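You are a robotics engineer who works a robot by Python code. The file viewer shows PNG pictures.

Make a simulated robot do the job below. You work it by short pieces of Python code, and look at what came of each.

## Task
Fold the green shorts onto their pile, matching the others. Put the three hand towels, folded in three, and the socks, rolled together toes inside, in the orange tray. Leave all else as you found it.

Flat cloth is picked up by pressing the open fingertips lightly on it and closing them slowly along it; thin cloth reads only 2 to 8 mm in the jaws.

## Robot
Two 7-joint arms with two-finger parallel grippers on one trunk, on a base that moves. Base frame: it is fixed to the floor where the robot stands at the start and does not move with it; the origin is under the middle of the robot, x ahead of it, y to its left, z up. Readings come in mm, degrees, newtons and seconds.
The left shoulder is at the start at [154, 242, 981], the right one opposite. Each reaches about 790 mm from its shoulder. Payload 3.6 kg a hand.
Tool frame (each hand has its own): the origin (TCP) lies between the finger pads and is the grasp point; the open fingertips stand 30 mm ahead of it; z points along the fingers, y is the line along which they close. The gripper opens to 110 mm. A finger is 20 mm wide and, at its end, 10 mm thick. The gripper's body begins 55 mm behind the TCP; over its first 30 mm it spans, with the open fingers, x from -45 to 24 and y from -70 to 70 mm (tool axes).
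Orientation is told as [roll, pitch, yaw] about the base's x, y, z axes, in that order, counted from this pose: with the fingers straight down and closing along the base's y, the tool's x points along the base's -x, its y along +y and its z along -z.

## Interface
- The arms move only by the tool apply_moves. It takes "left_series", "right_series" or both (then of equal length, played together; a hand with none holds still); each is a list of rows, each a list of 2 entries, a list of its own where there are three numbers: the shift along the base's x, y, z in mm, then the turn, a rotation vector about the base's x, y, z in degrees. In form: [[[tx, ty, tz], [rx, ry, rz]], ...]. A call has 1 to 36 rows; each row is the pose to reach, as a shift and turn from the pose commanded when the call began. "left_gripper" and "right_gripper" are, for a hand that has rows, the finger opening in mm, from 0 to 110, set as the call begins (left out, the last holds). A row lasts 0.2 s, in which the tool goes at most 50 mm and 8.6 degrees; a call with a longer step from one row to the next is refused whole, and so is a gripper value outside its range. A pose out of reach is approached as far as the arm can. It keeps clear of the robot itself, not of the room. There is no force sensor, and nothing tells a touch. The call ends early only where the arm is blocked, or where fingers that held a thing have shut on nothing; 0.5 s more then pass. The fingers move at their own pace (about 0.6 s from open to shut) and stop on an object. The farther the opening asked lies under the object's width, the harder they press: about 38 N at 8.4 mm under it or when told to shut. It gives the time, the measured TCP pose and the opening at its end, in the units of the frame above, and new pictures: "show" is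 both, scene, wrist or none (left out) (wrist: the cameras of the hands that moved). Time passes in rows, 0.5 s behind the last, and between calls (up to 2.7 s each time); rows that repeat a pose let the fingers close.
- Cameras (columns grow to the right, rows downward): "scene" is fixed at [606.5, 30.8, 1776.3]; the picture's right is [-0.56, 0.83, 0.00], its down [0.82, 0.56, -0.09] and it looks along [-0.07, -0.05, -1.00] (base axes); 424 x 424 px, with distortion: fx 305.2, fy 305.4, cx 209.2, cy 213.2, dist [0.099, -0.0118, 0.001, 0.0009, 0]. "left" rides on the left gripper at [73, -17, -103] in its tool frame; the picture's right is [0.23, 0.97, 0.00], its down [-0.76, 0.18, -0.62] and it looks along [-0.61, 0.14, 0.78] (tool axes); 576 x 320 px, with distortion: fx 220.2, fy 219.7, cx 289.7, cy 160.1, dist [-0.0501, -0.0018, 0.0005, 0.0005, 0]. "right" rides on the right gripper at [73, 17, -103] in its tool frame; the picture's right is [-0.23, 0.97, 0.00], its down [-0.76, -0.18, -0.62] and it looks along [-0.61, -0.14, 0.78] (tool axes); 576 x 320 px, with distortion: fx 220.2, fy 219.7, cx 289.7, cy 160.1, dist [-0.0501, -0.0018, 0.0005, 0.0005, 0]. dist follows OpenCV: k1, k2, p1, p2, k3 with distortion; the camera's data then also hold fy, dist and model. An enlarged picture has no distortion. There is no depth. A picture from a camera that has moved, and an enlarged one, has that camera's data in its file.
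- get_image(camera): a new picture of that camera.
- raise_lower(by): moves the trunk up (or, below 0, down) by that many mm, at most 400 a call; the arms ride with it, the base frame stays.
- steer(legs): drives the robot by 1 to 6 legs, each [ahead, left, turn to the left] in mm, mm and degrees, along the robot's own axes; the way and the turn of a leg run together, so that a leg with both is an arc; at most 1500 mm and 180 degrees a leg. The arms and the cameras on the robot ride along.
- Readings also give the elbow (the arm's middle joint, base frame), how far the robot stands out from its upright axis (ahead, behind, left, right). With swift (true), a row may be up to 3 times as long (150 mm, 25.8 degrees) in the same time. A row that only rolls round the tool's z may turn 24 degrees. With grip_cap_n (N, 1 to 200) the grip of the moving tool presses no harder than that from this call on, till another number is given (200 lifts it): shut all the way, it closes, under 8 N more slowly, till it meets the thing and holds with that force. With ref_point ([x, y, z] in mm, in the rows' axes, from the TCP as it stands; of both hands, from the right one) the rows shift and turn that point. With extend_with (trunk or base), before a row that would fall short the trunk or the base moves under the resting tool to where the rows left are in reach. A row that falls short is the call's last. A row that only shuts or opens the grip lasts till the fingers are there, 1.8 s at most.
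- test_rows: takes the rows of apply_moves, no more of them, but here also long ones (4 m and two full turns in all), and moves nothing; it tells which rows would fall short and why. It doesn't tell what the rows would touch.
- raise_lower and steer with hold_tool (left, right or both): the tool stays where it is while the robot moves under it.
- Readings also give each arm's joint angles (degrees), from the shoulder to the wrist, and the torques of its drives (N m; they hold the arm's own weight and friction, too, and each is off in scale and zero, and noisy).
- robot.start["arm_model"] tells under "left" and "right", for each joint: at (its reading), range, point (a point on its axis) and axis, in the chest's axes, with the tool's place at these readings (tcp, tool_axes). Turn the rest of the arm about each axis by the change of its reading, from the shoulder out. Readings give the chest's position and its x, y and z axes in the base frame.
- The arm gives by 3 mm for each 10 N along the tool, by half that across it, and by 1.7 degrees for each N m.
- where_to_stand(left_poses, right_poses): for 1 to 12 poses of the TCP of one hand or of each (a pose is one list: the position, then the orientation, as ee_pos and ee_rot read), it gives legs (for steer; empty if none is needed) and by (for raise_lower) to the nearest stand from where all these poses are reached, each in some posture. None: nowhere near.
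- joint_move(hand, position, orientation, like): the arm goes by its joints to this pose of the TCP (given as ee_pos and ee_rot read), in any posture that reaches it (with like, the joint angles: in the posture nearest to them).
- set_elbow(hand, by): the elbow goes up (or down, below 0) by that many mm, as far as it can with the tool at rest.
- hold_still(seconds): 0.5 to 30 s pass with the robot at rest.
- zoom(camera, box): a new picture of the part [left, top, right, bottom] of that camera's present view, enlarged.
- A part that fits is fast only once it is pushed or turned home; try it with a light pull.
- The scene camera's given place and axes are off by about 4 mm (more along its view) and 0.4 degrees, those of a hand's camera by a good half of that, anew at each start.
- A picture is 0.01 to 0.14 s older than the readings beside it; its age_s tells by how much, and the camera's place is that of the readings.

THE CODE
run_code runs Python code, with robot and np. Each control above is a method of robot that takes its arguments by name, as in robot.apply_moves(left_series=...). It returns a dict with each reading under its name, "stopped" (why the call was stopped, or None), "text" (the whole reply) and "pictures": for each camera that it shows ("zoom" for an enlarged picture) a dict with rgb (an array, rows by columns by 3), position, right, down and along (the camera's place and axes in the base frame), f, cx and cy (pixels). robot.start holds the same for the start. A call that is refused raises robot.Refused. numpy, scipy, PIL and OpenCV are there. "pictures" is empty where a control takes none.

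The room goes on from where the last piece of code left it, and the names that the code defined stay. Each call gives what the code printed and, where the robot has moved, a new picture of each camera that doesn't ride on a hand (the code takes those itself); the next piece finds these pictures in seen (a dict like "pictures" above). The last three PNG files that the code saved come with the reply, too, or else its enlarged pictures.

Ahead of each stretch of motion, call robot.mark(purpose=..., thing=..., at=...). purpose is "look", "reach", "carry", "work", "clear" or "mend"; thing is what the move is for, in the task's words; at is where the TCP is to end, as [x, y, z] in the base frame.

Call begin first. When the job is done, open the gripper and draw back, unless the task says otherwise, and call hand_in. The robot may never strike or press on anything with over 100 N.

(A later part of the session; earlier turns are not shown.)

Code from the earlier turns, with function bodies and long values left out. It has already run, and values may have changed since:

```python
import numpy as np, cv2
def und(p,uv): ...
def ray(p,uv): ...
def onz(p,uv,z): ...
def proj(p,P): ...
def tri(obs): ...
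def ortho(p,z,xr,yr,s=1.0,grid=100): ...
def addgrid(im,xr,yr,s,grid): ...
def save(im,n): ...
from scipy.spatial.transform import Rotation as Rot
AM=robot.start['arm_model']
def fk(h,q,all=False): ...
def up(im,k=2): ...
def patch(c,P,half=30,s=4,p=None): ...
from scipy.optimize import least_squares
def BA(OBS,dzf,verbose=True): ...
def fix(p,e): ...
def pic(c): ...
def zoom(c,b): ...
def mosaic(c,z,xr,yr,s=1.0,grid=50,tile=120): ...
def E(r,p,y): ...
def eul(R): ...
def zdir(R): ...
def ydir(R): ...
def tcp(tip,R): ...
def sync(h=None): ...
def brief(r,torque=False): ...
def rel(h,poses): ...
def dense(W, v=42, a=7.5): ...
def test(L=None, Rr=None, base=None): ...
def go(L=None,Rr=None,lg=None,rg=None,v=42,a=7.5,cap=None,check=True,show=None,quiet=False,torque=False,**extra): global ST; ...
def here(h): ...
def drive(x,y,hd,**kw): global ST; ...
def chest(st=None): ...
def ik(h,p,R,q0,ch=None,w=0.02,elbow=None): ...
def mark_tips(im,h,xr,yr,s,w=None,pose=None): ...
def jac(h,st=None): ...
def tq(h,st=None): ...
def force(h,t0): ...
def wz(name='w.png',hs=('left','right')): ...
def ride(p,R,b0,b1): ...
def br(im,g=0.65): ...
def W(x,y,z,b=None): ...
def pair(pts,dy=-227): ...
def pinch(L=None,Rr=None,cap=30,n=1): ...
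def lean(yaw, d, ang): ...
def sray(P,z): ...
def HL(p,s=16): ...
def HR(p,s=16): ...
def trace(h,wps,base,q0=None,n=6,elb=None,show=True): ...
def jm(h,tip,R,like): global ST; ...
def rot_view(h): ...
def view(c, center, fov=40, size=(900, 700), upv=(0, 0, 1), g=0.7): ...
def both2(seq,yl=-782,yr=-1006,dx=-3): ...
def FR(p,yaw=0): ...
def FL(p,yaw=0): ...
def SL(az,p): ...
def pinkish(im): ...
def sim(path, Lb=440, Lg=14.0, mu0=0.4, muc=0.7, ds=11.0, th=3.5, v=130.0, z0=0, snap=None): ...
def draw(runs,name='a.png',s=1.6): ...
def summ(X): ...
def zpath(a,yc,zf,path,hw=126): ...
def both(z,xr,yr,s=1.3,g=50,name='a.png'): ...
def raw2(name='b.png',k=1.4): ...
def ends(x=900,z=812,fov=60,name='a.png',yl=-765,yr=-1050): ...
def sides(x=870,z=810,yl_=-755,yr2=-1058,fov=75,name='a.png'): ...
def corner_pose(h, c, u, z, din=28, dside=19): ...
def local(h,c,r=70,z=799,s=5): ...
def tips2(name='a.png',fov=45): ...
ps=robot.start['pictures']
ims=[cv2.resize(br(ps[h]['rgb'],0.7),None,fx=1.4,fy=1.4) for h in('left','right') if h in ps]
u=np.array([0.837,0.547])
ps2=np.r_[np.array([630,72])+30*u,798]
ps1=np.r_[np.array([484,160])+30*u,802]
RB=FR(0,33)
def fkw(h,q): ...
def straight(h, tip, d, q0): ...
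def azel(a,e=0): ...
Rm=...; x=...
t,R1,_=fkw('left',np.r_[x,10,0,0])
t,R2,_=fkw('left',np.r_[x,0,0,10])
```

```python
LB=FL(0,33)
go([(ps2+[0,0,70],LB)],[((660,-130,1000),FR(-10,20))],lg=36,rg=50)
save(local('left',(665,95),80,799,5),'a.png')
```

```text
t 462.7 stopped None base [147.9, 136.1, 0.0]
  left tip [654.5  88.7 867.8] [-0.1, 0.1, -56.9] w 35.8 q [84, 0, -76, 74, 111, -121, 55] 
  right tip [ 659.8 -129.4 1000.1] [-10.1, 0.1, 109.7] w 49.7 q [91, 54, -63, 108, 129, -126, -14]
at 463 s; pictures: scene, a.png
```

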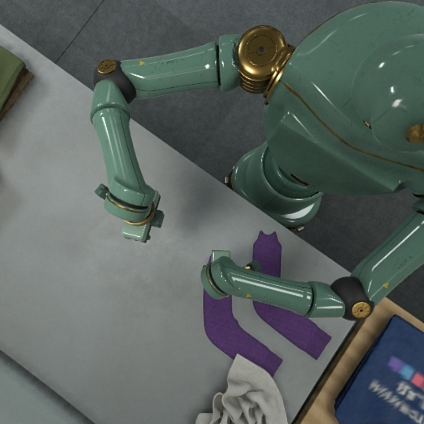

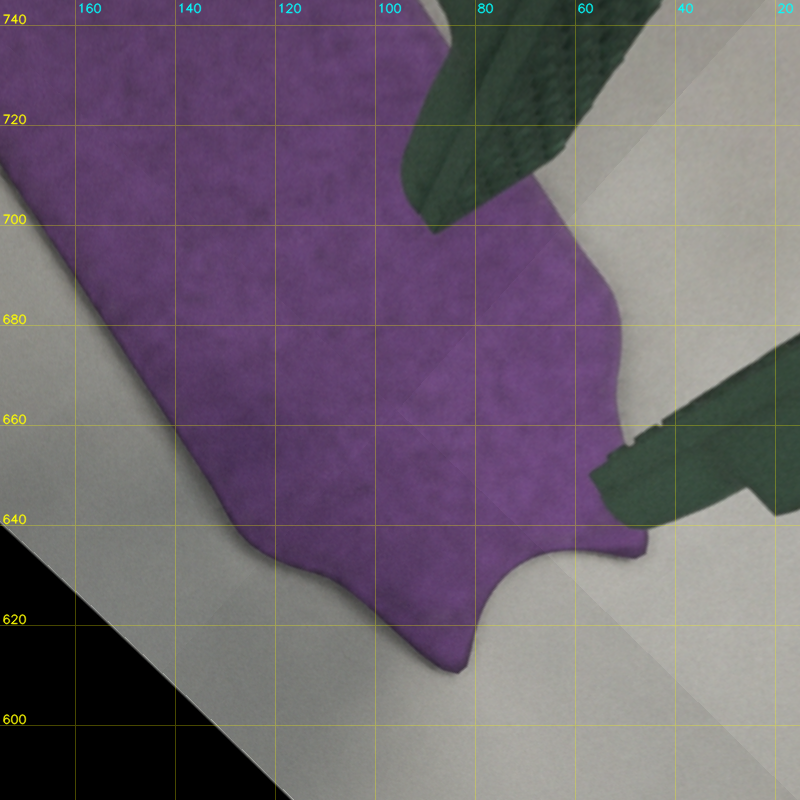

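```python
p=(np.r_[ps2[:2],798.5],LB)
go([(ps2+[0,0,20],LB),p+(12,)],None,v=30)
pinch(p,None)
tips_l=view('left',here('left')[0],45,(750,600),g=0.6)['rgb']; save(tips_l,'a.png')
```

```text
t 464.0 stopped None base [147.9, 136.1, 0.0]
  left tip [654.9  89.3 798.5] [-0.1, 0.1, -57.0] w 35.8 q [76, -1, -77, 69, 100, -113, 47] 
  right tip [ 659.4 -129.8 1000.2] [-10.0, 0.1, 109.7] w 49.7 q [91, 54, -63, 108, 129, -126, -14] 
t 466.1 stopped None base [147.9, 136.1, 0.0]
  left tip [655.   88.5 798.5] [-0.1, 0.3, -57.1] w 3.6 q [76, -2, -77, 69, 100, -114, 47] 
  right tip [ 659.5 -129.7 1000.2] [-10.0, 0.1, 109.7] w 49.7 q [91, 54, -63, 108, 129, -126, -14] 
t 466.7 stopped None base [147.9, 136.1, 0.0]
  left tip [655.1  89.1 798.8] [0.0, 0.0, -57.1] w 2.9 q [76, -1, -77, 69, 100, -113, 47] 
  right tip [ 659.5 -129.8 1000.1] [-10.0, 0.1, 109.7] w 49.7 q [91, 54, -63, 108, 129, -126, -14]
at 467 s; pictures: scene, a.png
```

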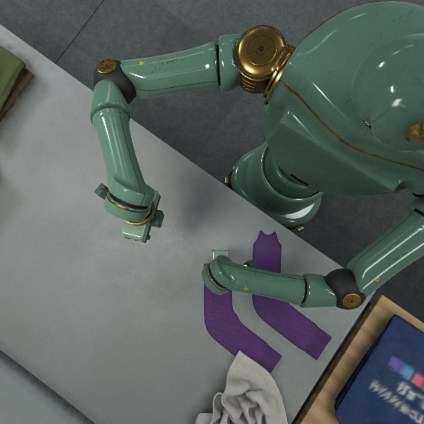

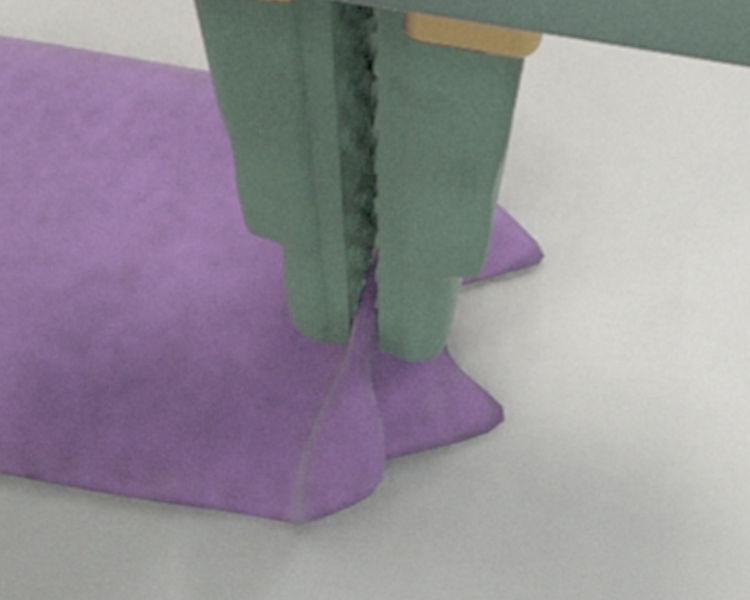

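```python
robot.mark(purpose='carry',thing='socks, far sock onto the near one',at=[510,176,835])
L=[((690,115,900),FL(-5,33)),((765,215,1080),FL(-25,40)),((720,330,1250),FL(-45,50))]
Rr=[((660,-110,1020),FR(-10,10)),((680,-60,1060),E(0,0,0)*FR(0,0)),((700,-20,1080),E(20,0,0)*FR(0,0))]
print(test(L,Rr)); go(L,Rr,v=36)
vr=view('right',(720,330,1030),70,(700,900),g=0.7); vs=view('scene',(720,330,1000),36,(800,900),upv=(1,0,0)); save(np.hstack([vr['rgb'],vs['rgb']]),'a.png'); raw2()
```

```text
every row is in reach
t 470.5 stopped None base [147.9, 136.1, 0.0]
  left tip [ 719.5  330.4 1249.8] [45.2, 0.1, -39.8] w 2.9 q [144, 17, -105, 80, 140, -141, 64] 
  right tip [ 700.3  -19.7 1079.7] [0.1, -20.0, 89.7] w 49.7 q [103, 36, -66, 83, 146, -124, 5]
at 472 s; pictures: scene, a.png, b.png
```

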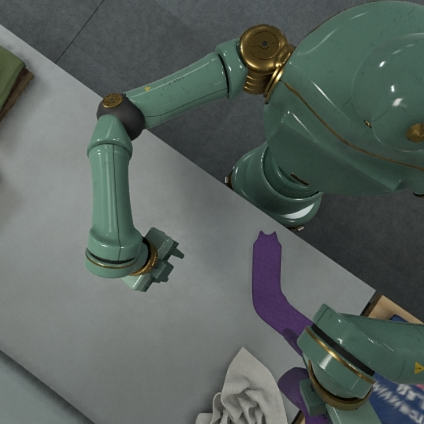

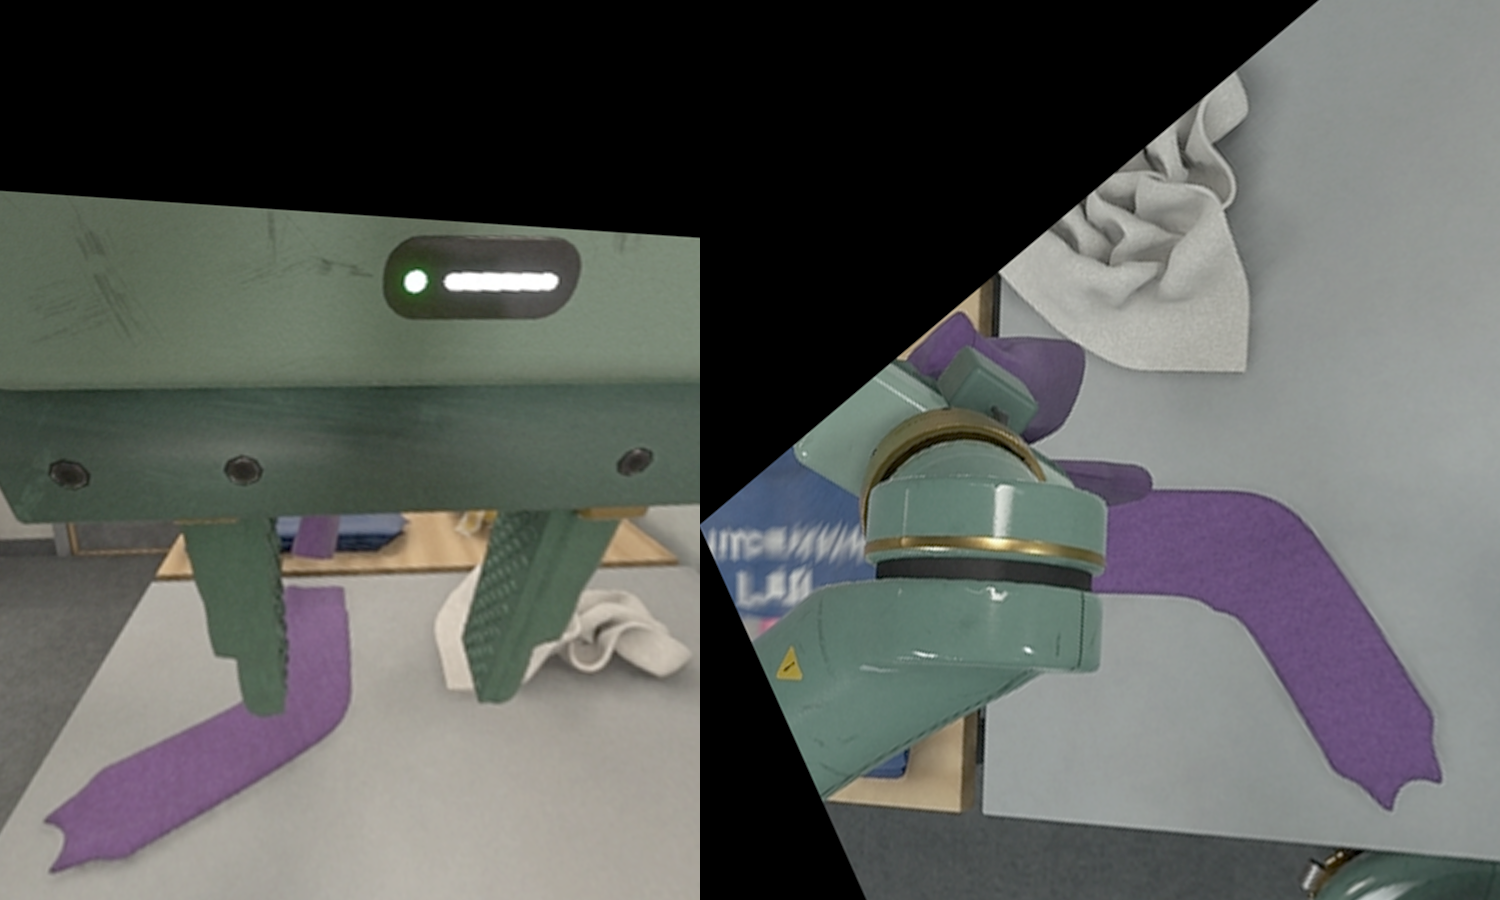

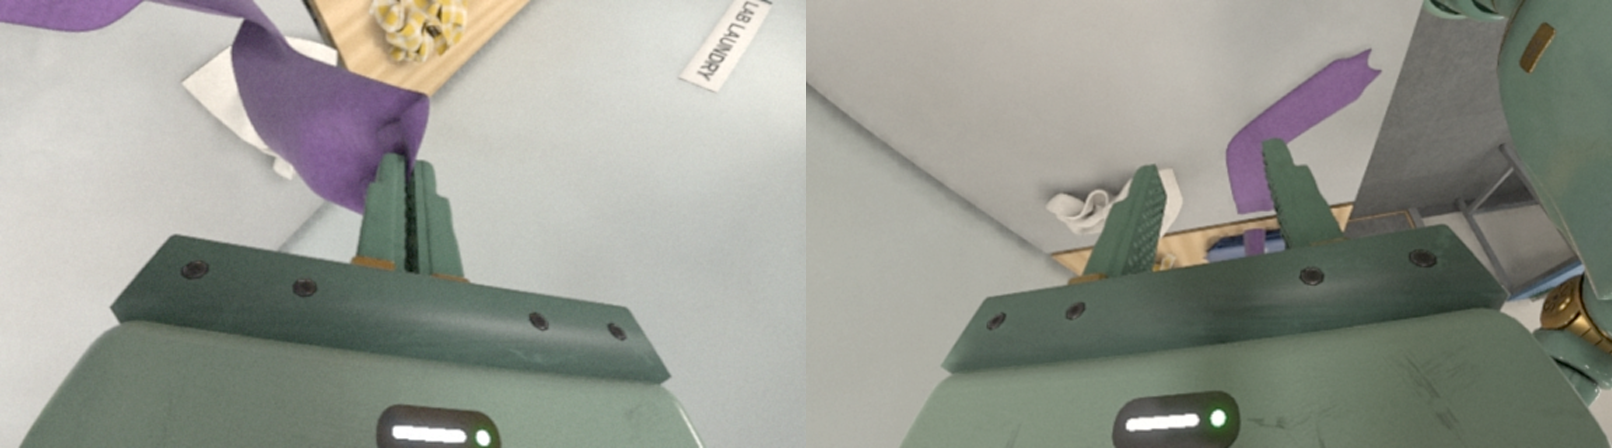

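```python
robot.mark(purpose='look',thing='socks, hanging shape',at=[600,20,1090])
Rl=E(0,0,-20)*E(62,0,0)*FR(0,0)
print(test(None,[((600,40,1075),Rl)]))
go(None,[((600,40,1075),Rl)],v=40)
vr=view('right',(720,330,1030),62,(700,900),g=0.7); vs=view('scene',(720,330,1000),26,(800,900),upv=(1,0,0)); save(np.hstack([vr['rgb'],vs['rgb']]),'a.png')
```

```text
every row is in reach
t 474.1 stopped None base [147.9, 136.1, 0.0]
  left tip [ 720.2  330.3 1250.1] [45.1, 0.2, -39.8] w 2.9 q [144, 17, -104, 80, 140, -141, 64] 
  right tip [ 600.    40.4 1074.8] [0.4, -61.8, 69.7] w 49.7 q [64, 59, -40, 130, 112, -63, 10]
at 475 s; pictures: scene, a.png
```

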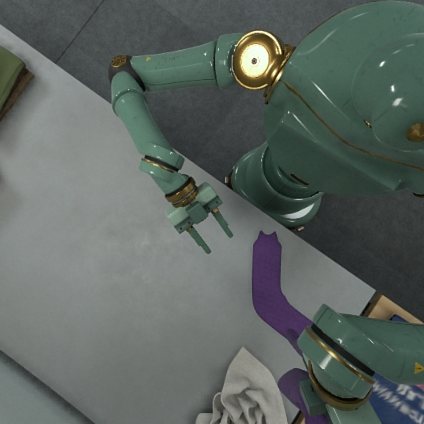

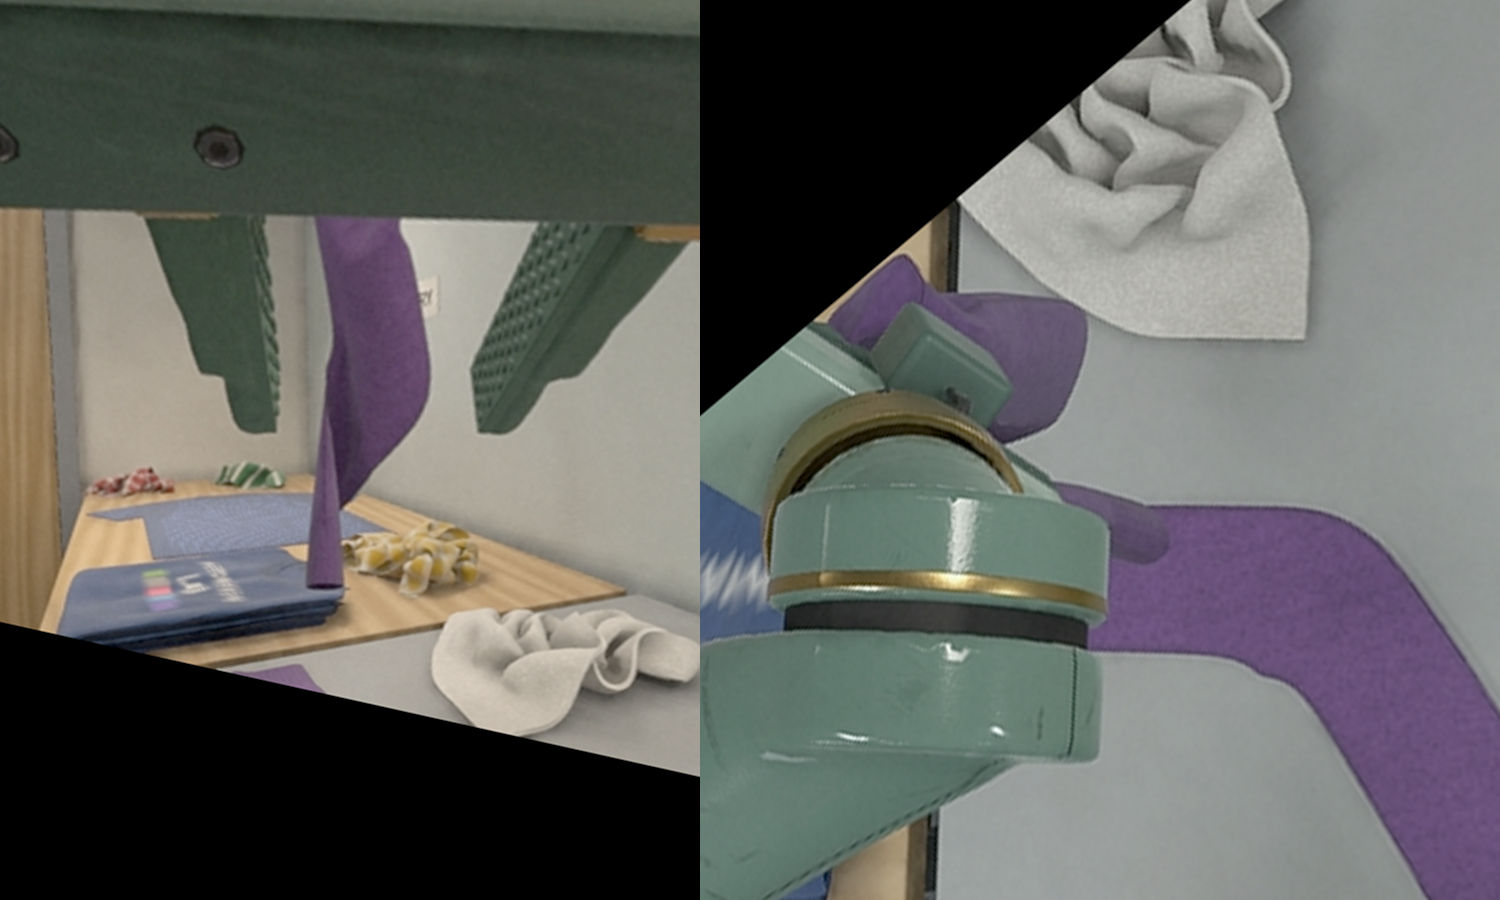

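```python
print(tri([(vr,(325,588)),(vs,(462,545))]), tri([(vr,(428,395)),(vs,(386,345))]))
L=[((690,465,1235),FL(-42,105)),((685,460,1185),FL(-38,105)),((680,330,1040),FL(-22,70)),((665,282,995),FL(-16,40)),((512,178,826),FL(0,34))]
Rr=[((600,-60,1060),FR(-10,20))]
print(test(L,Rr))
```

```text
(array([686.9, 322.3, 923.2]), array([7.5, 7.5])) (array([ 764.2,  302.6, 1074.2]), array([9.7, 9.7]))
left hand would fall short: row 1, 2, 3 (row 1: joint 5 at its end (1 is at the shoulder); short by 43.0 mm and 18.0 degrees; another posture of the arm reaches the last pose; with extend_with the robot looks for a place from which the rows are in reach)
at 475 s; pictures: scene
```

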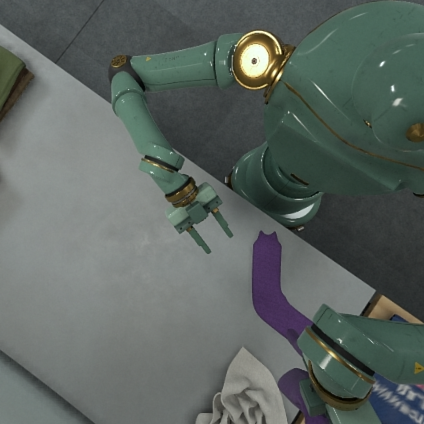

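```python
for yw,pp in((100,-10),(90,-15),(80,-20)):
    L=[((690,450,1170),E(0,-22,0)*FL(pp,yw)),((688,445,1120),E(0,-18,0)*FL(pp,yw)),((672,330,1020),E(0,-8,0)*FL(pp,70)),((650,272,975),FL(-10,40)),((512,178,826),FL(0,34))]
    print(yw,pp,test(L,Rr))
```

```text
100 -10 every row is in reach
90 -15 every row is in reach
80 -20 every row is in reach
at 475 s; pictures: scene
```

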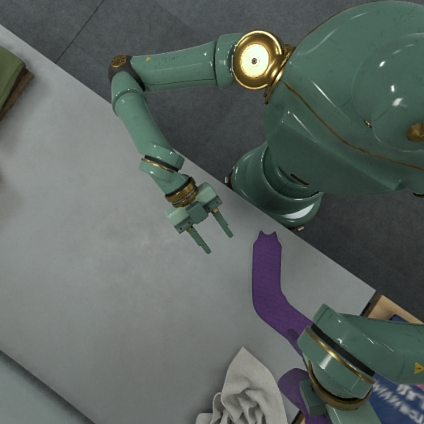

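```python
robot.mark(purpose='carry',thing='socks, far sock onto the near one',at=[512,178,850])
yw,pp=100,-10
L=[((668,462,1165),E(0,-20,0)*FL(pp,yw)),((666,465,1122),E(0,-16,0)*FL(pp,yw),20),((652,345,1020),E(0,-8,0)*FL(pp,75)),((632,280,965),FL(-10,42)),((513,179,822),FL(0,34))]
Rr=[((600,40,1075),Rl)]*3+[((610,-20,1070),E(0,0,-10)*E(45,0,0)*FR(0,0)),((640,-50,1040),E(0,0,0)*E(28,0,0)*FR(0,0))]
print(test(L,Rr)); go(L,Rr,v=28)
save(np.hstack([mosaic('scene',801,(440,860),(100,520),1.9,50),mosaic('right',801,(440,860),(100,520),1.9,50)]),'a.png')
```

```text
every row is in reach
t 481.9 stopped None base [147.9, 136.1, 0.0]
  left tip [513.7 179.3 821.9] [-0.1, -0.1, -55.9] w 2.9 q [96, 20, -105, 118, 105, -92, 71] 
  right tip [ 639.8  -50.  1039.9] [0.0, -28.0, 90.0] w 49.7 q [88, 51, -56, 103, 143, -114, 1]
at 482 s; pictures: scene, a.png
```

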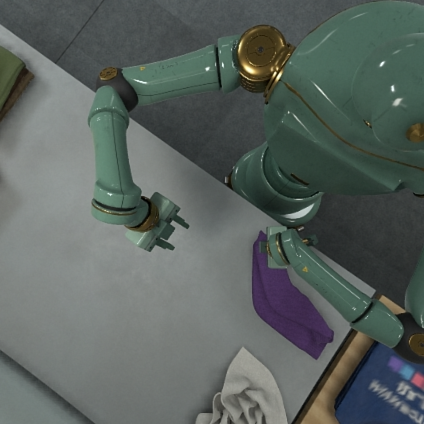

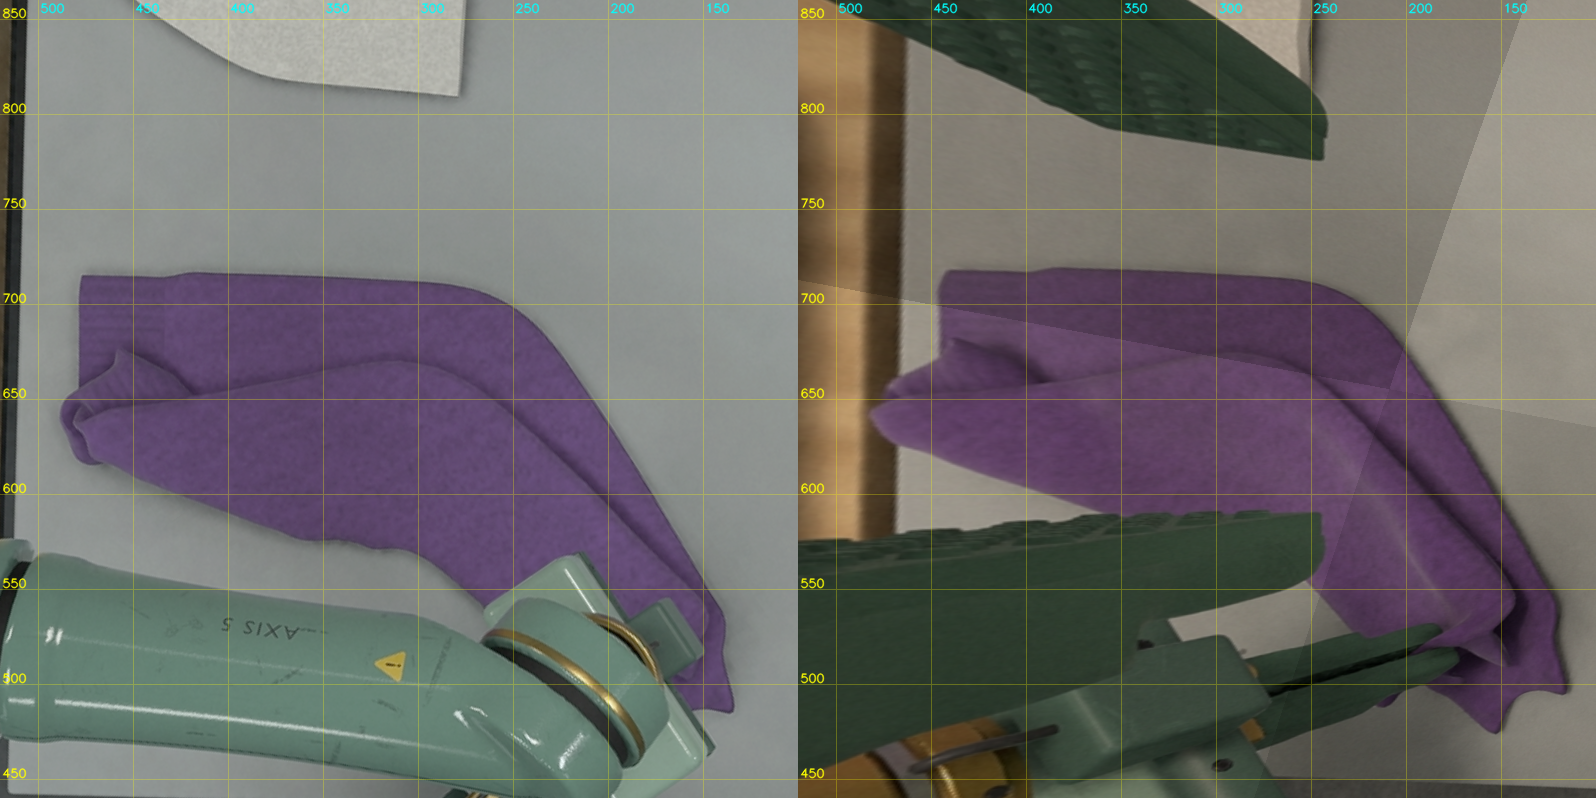

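```python
go([((509,176,812),FL(0,33))],None,v=14,check=False)
robot.mark(purpose='reach',thing='socks, toes and top cuff',at=[625,445,850])
pt=np.r_[np.array([484,160])+50*u,799]
L=[((509,176,814),FL(0,33)),((509,176,816),FL(0,33)),((512,182,860),FL(0,33)),((590,380,900),FL(0,20)),((625,445,875),FL(0,10))]
Rr=[((640,-50,1040),E(28,0,0)*FR(0,0))]*3+[((570,80,960),FR(0,25)),(pt+[0,0,70],FR(0,33))]
print(test(L,Rr)); go(L,Rr,lg=36,rg=48,v=40)
save(np.hstack([local('left',(640,440),80,802,4.5),local('right',(530,190),80,801,4.5)]),'a.png')
save(view('left',(640,465,803),45,(900,700),g=0.6)['rgb'],'b.png')
```

```text
t 482.7 stopped None base [147.9, 136.1, 0.0]
  left tip [509.7 176.8 812. ] [-0.1, -0.1, -56.8] w 2.9 q [94, 19, -106, 118, 104, -92, 71] 
  right tip [ 639.8  -50.  1039.9] [0.0, -28.0, 90.0] w 49.7 q [88, 51, -56, 103, 143, -114, 1] 
every row is in reach
t 486.6 stopped None base [147.9, 136.1, 0.0]
  left tip [625.4 446.1 875.2] [0.2, -0.1, -79.9] w 35.8 q [98, 60, -95, 108, 117, -100, -2] 
  right tip [526.2 187.  868.5] [0.0, 0.0, 123.0] w 49.7 q [84, 5, -84, 104, 116, -122, 16]
at 487 s; pictures: scene, a.png, b.png
```

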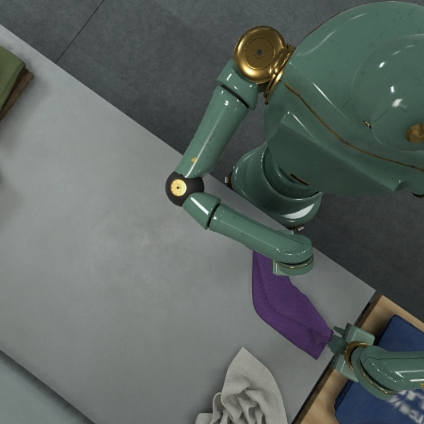

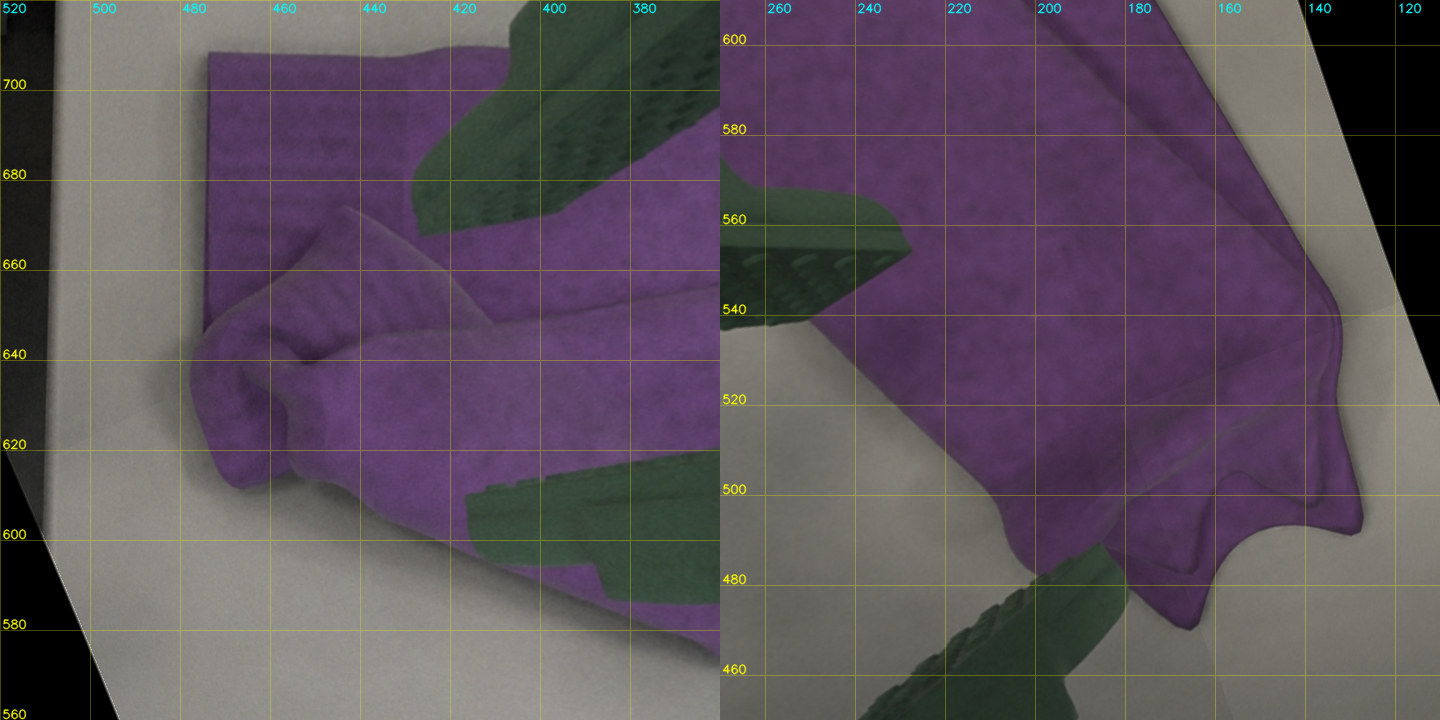

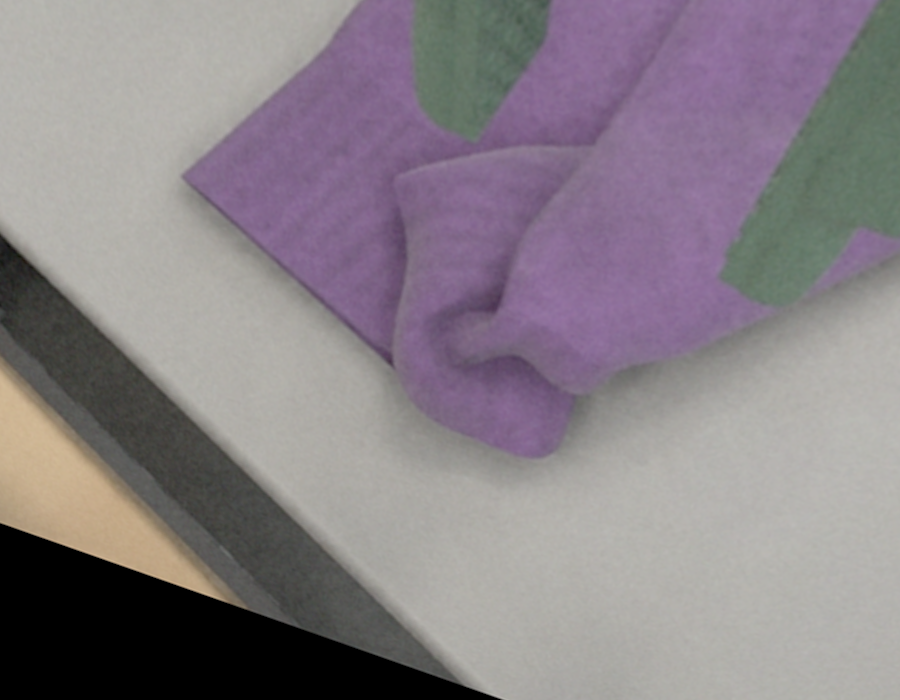

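```python
pt=(np.array([533,180.5,797.]),FR(0,33))
d1=np.array([-0.62,-0.79]); d2=np.array([-0.72,0.70])   # along the side edge, along the cuff end
pc=(np.r_[np.array([674,443])+20*d1+12*d2,801.5],FL(0,52)); print(pc[0])
L=[(pc[0]+[0,0,30],pc[1]),pc+(14,)]; Rr=[(pt[0]+[0,0,25],pt[1]),pt+(14,)]
print(test(L,Rr)); go(L,Rr,lg=26,v=30)
tips2('b.png',50)
```

```text
[652.96 435.6  801.5 ]
every row is in reach
t 489.0 stopped None base [147.9, 136.1, 0.0]
  left tip [653.3 435.9 802. ] [-0.2, 0.0, -38.2] w 24.8 q [91, 53, -99, 96, 108, -88, 32] 
  right tip [533.6 180.6 800.3] [-0.1, 0.3, 123.1] w 46.9 q [73, 6, -85, 99, 103, -119, 8]
at 489 s; pictures: scene, b.png
```

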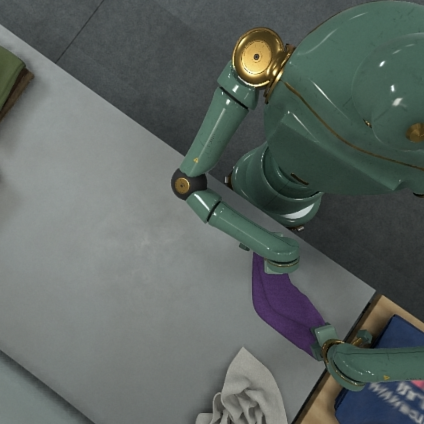

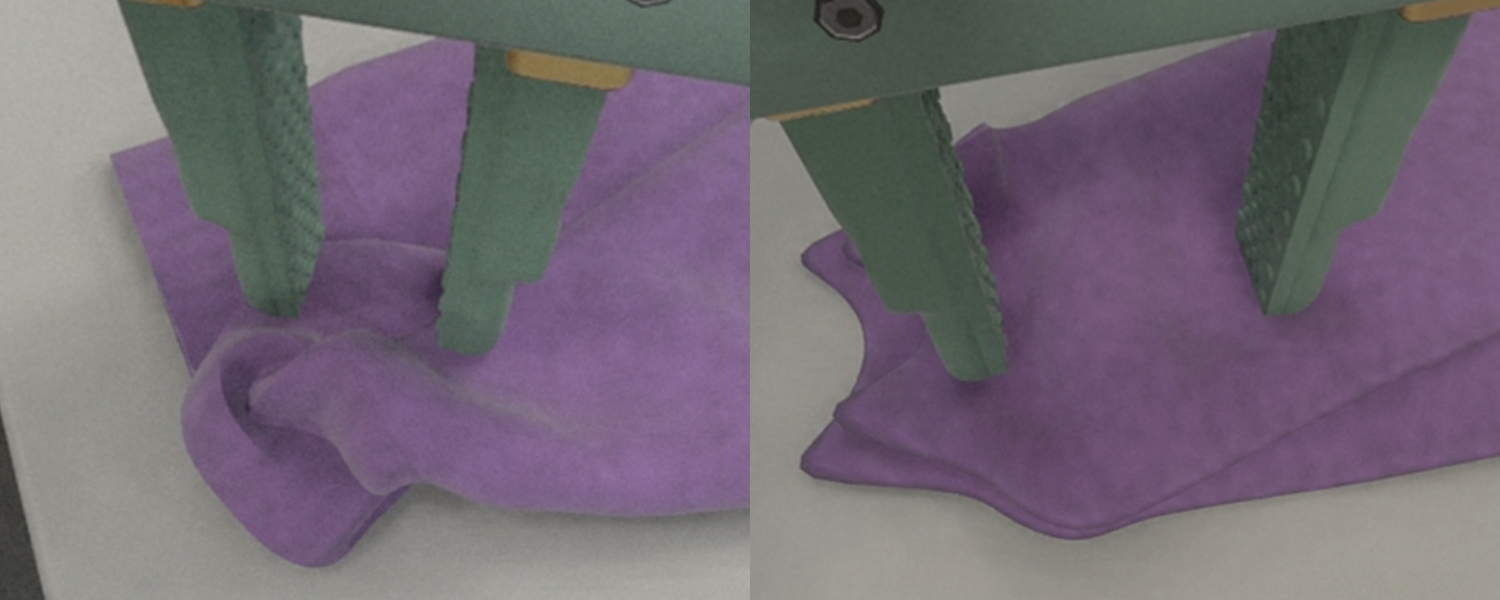

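```python
pc=(np.array([659,443,801.3]),FL(0,88))
go([((655,438,822),FL(0,62)),((659,443,820),pc[1]),pc+(12,)],None,lg=21,v=25)
tips2('b.png',50)
pinch(pc,pt)
tips2('a.png',50)
```

```text
t 491.0 stopped None base [147.9, 136.1, 0.0]
  left tip [659.  443.9 801.6] [0.1, 0.1, -2.0] w 20.9 q [93, 53, -101, 95, 109, -87, 66] 
  right tip [533.7 180.6 800.4] [-0.1, 0.3, 123.1] w 46.8 q [73, 6, -85, 100, 103, -119, 8] 
t 496.2 stopped None base [147.9, 136.1, 0.0]
  left tip [659.3 443.9 801.5] [0.0, 0.1, -2.0] w 0.1 q [93, 53, -101, 94, 109, -87, 66] 
  right tip [533.2 181.1 800.4] [-0.2, -0.2, 123.2] w 6.4 q [73, 6, -85, 100, 103, -118, 8] 
t 496.5 stopped None base [147.9, 136.1, 0.0]
  left tip [659.3 443.9 801.5] [0.0, 0.1, -2.0] w 0.1 q [93, 53, -101, 94, 109, -87, 66] 
  right tip [533.2 181.1 800.4] [-0.2, -0.2, 123.2] w 6.4 q [73, 6, -85, 100, 103, -118, 8]
at 497 s; pictures: scene, b.png, a.png
```

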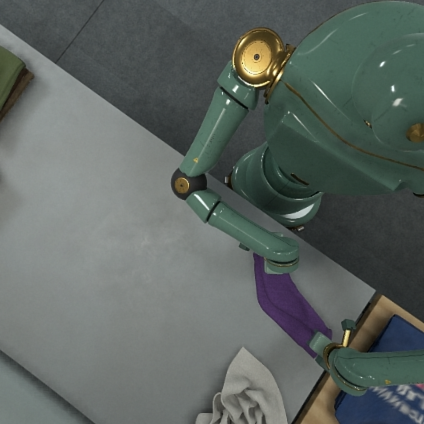

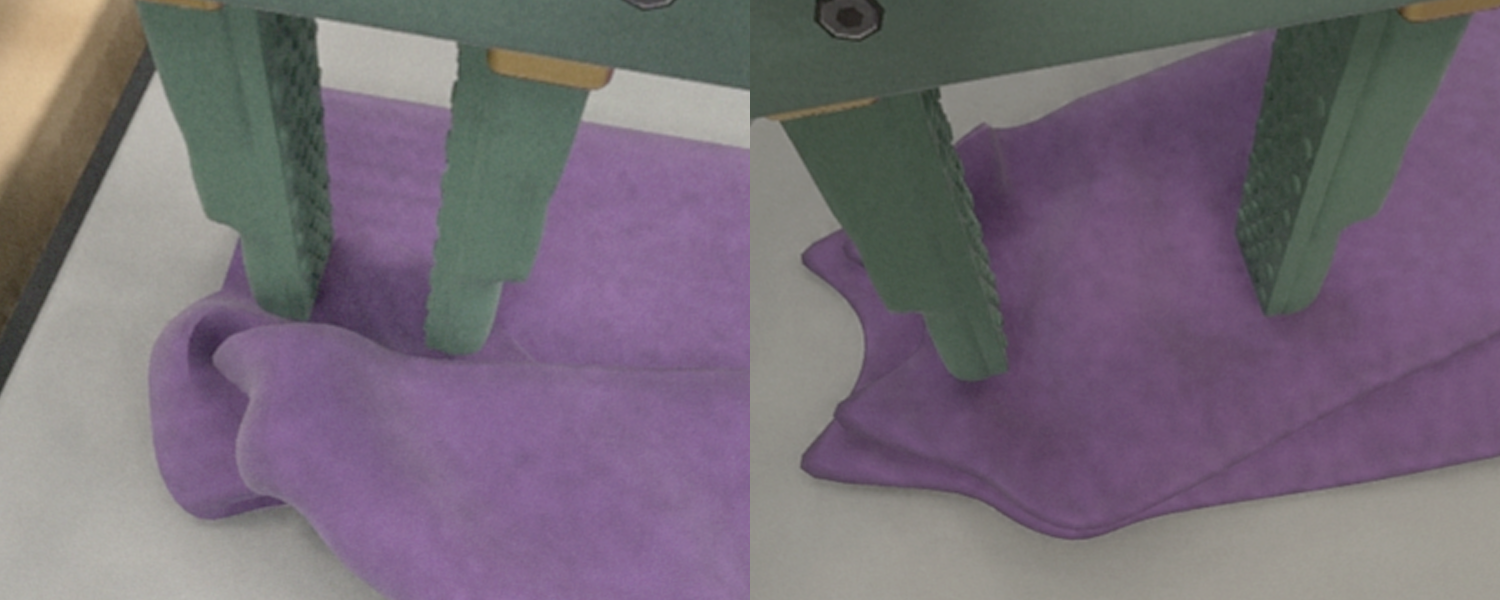

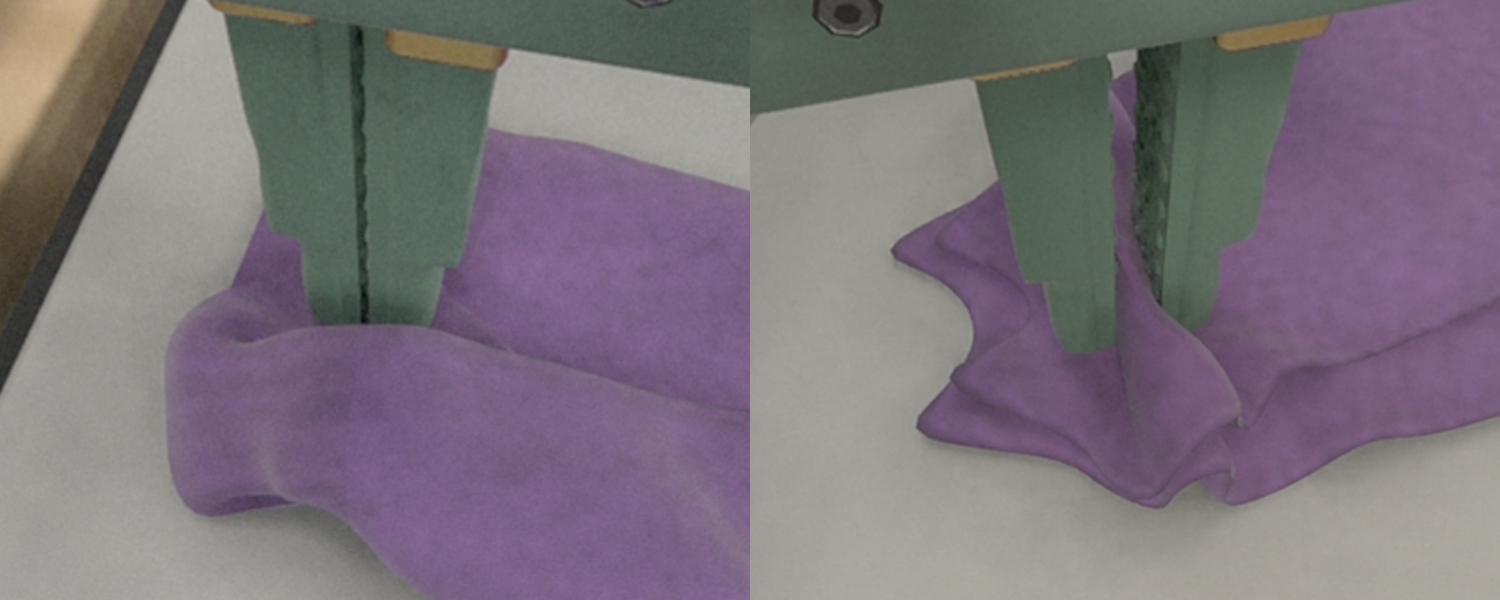

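```python
go([((655,440,835),pc[1]),((640,438,870),pc[1])],None,lg=40,v=30)
save(np.hstack([local('left',(640,430),75,802,5),mosaic('scene',801,(440,815),(100,520),2,50)]),'a.png')
save(view('left',(640,440,803),45,(900,700),g=0.6)['rgb'],'b.png')
```

```text
t 497.7 stopped None base [147.9, 136.1, 0.0]
  left tip [640.2 438.7 870.1] [-0.1, 0.0, -2.0] w 40.0 q [101, 57, -101, 104, 117, -96, 74] 
  right tip [533.2 181.  800.4] [-0.1, -0.2, 123.2] w 6.4 q [73, 6, -85, 100, 103, -118, 8]
at 498 s; pictures: scene, a.png, b.png
```

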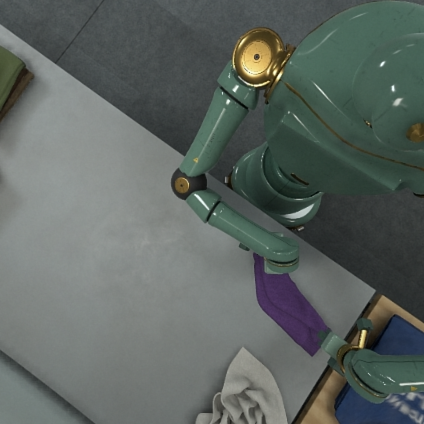

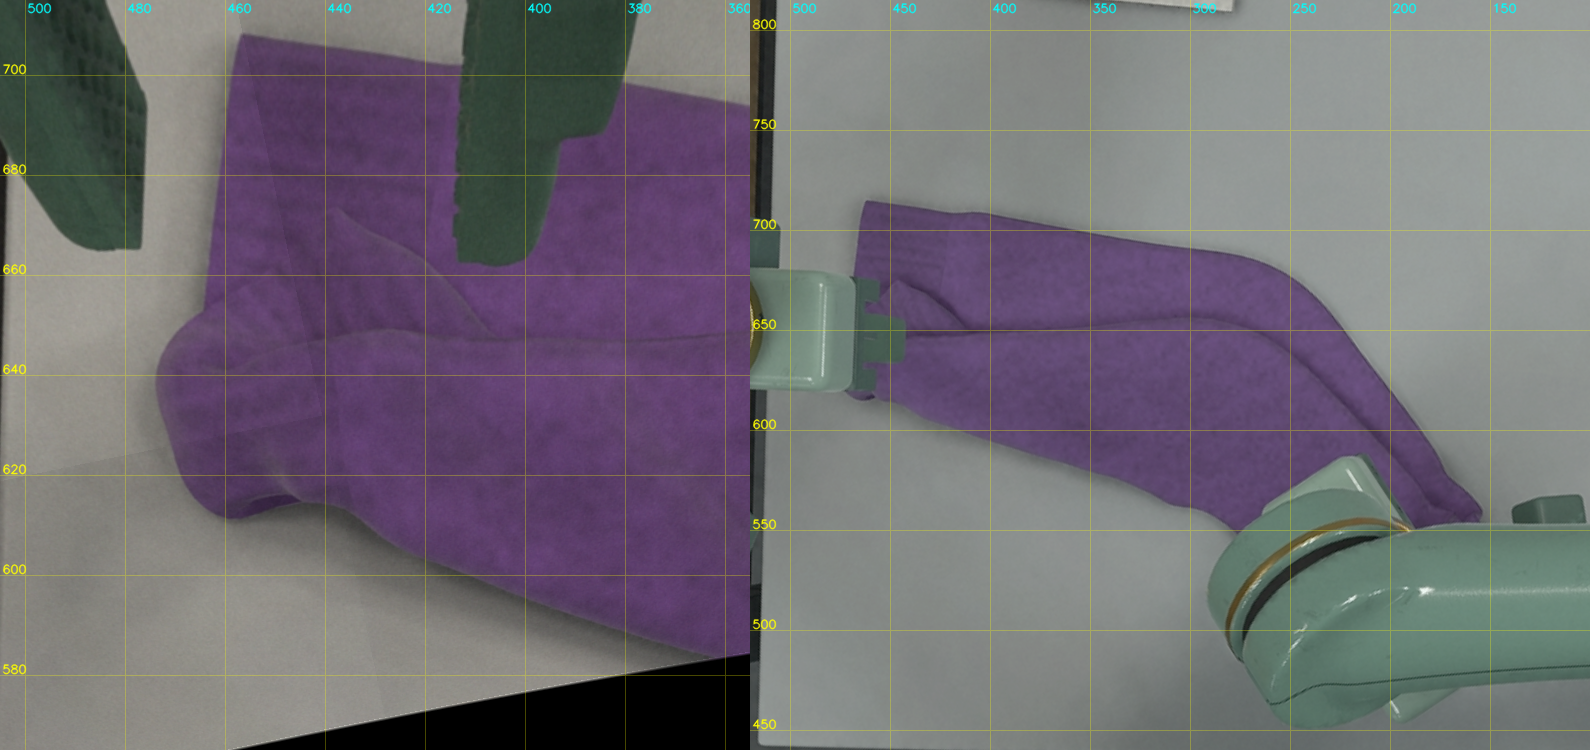

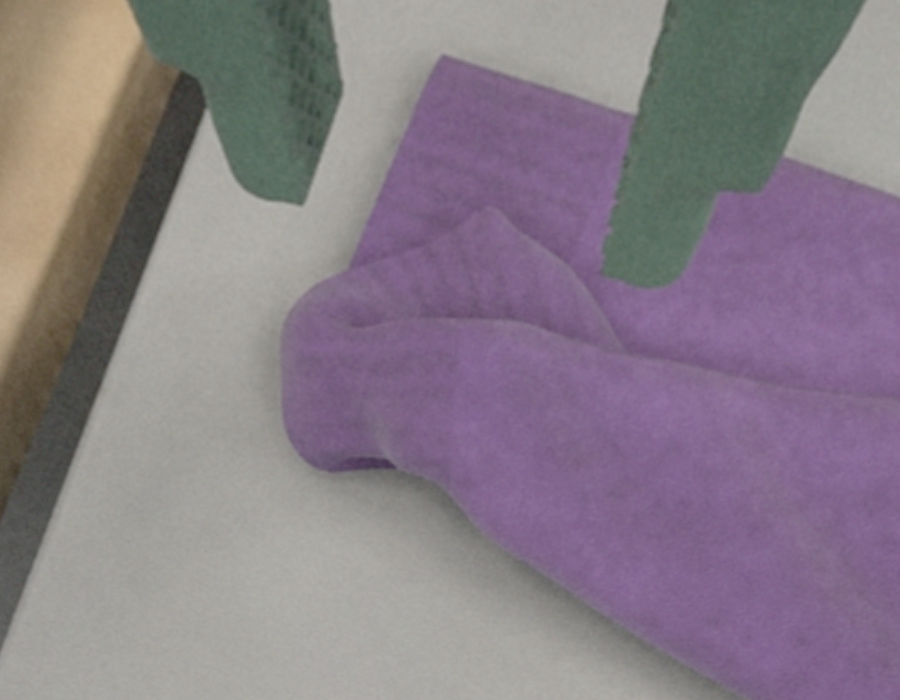

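```python
pc=(np.array([660,439,799.4]),FL(0,88))
go([((660,439,825),pc[1]),pc+(13,)],None,lg=24,v=28)
pinch(pc,None)
go([((662,440,830),pc[1])],None,v=16,check=False)
save(view('left',(655,440,815),50,(900,700),g=0.6)['rgb'],'b.png')
```

```text
t 498.9 stopped None base [147.9, 136.1, 0.0]
  left tip [660.  439.7 800.4] [-0.1, 0.2, -2.1] w 24.1 q [93, 52, -102, 94, 109, -86, 66] 
  right tip [533.3 181.  800.4] [-0.2, -0.1, 123.2] w 6.4 q [73, 6, -85, 100, 103, -118, 8] 
t 500.9 stopped None base [147.9, 136.1, 0.0]
  left tip [660.1 439.8 800.3] [-0.1, 0.0, -2.0] w 2.0 q [93, 52, -102, 94, 109, -86, 66] 
  right tip [533.3 181.  800.4] [-0.2, -0.1, 123.2] w 6.4 q [73, 6, -85, 100, 103, -118, 8] 
t 501.4 stopped None base [147.9, 136.1, 0.0]
  left tip [660.2 439.8 800.5] [-0.2, 0.0, -2.0] w 1.7 q [93, 52, -102, 94, 109, -86, 66] 
  right tip [533.3 181.  800.4] [-0.2, -0.1, 123.2] w 6.4 q [73, 6, -85, 100, 103, -118, 8] 
t 502.3 stopped None base [147.9, 136.1, 0.0]
  left tip [661.7 440.7 830.4] [-0.1, 0.0, -2.0] w 1.5 q [96, 53, -101, 96, 113, -90, 68] 
  right tip [533.2 181.1 800.4] [-0.1, -0.1, 123.2] w 6.4 q [73, 6, -85, 100, 103, -118, 8]
at 503 s; pictures: scene, b.png
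```

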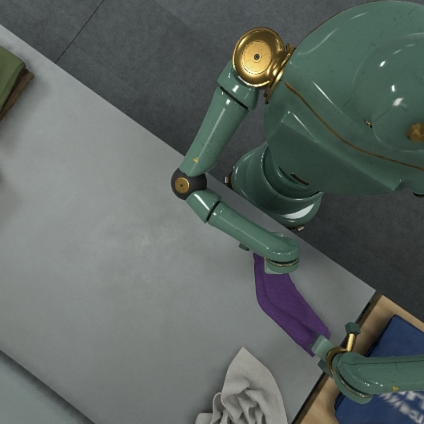

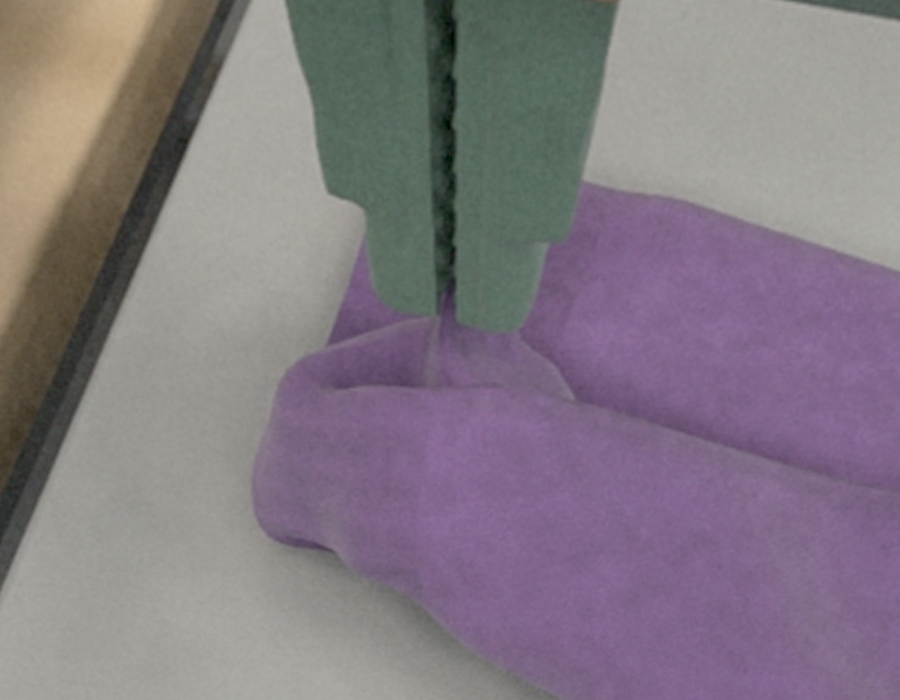

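```python
robot.mark(purpose='work',thing='socks, top sock laid square on the other',at=[640,455,840])
L=[((680,415,900),FL(0,75)),((722,310,985),FL(0,50))]
print(test(L)); go(L,None,v=24)
save(np.hstack([view('scene',(660,300,850),24,(800,760),upv=(1,0,0))['rgb'],view('left',(690,290,880),80,(760,760),g=0.6)['rgb']]),'a.png'); raw2()
```

```text
every row is in reach
t 505.3 stopped None base [147.9, 136.1, 0.0]
  left tip [722.5 310.6 985. ] [0.2, 0.0, -40.1] w 1.5 q [110, 30, -94, 79, 135, -113, 46] 
  right tip [533.3 181.1 800.4] [-0.1, -0.2, 123.2] w 6.4 q [73, 6, -85, 100, 103, -118, 8]
at 506 s; pictures: scene, a.png, b.png
```

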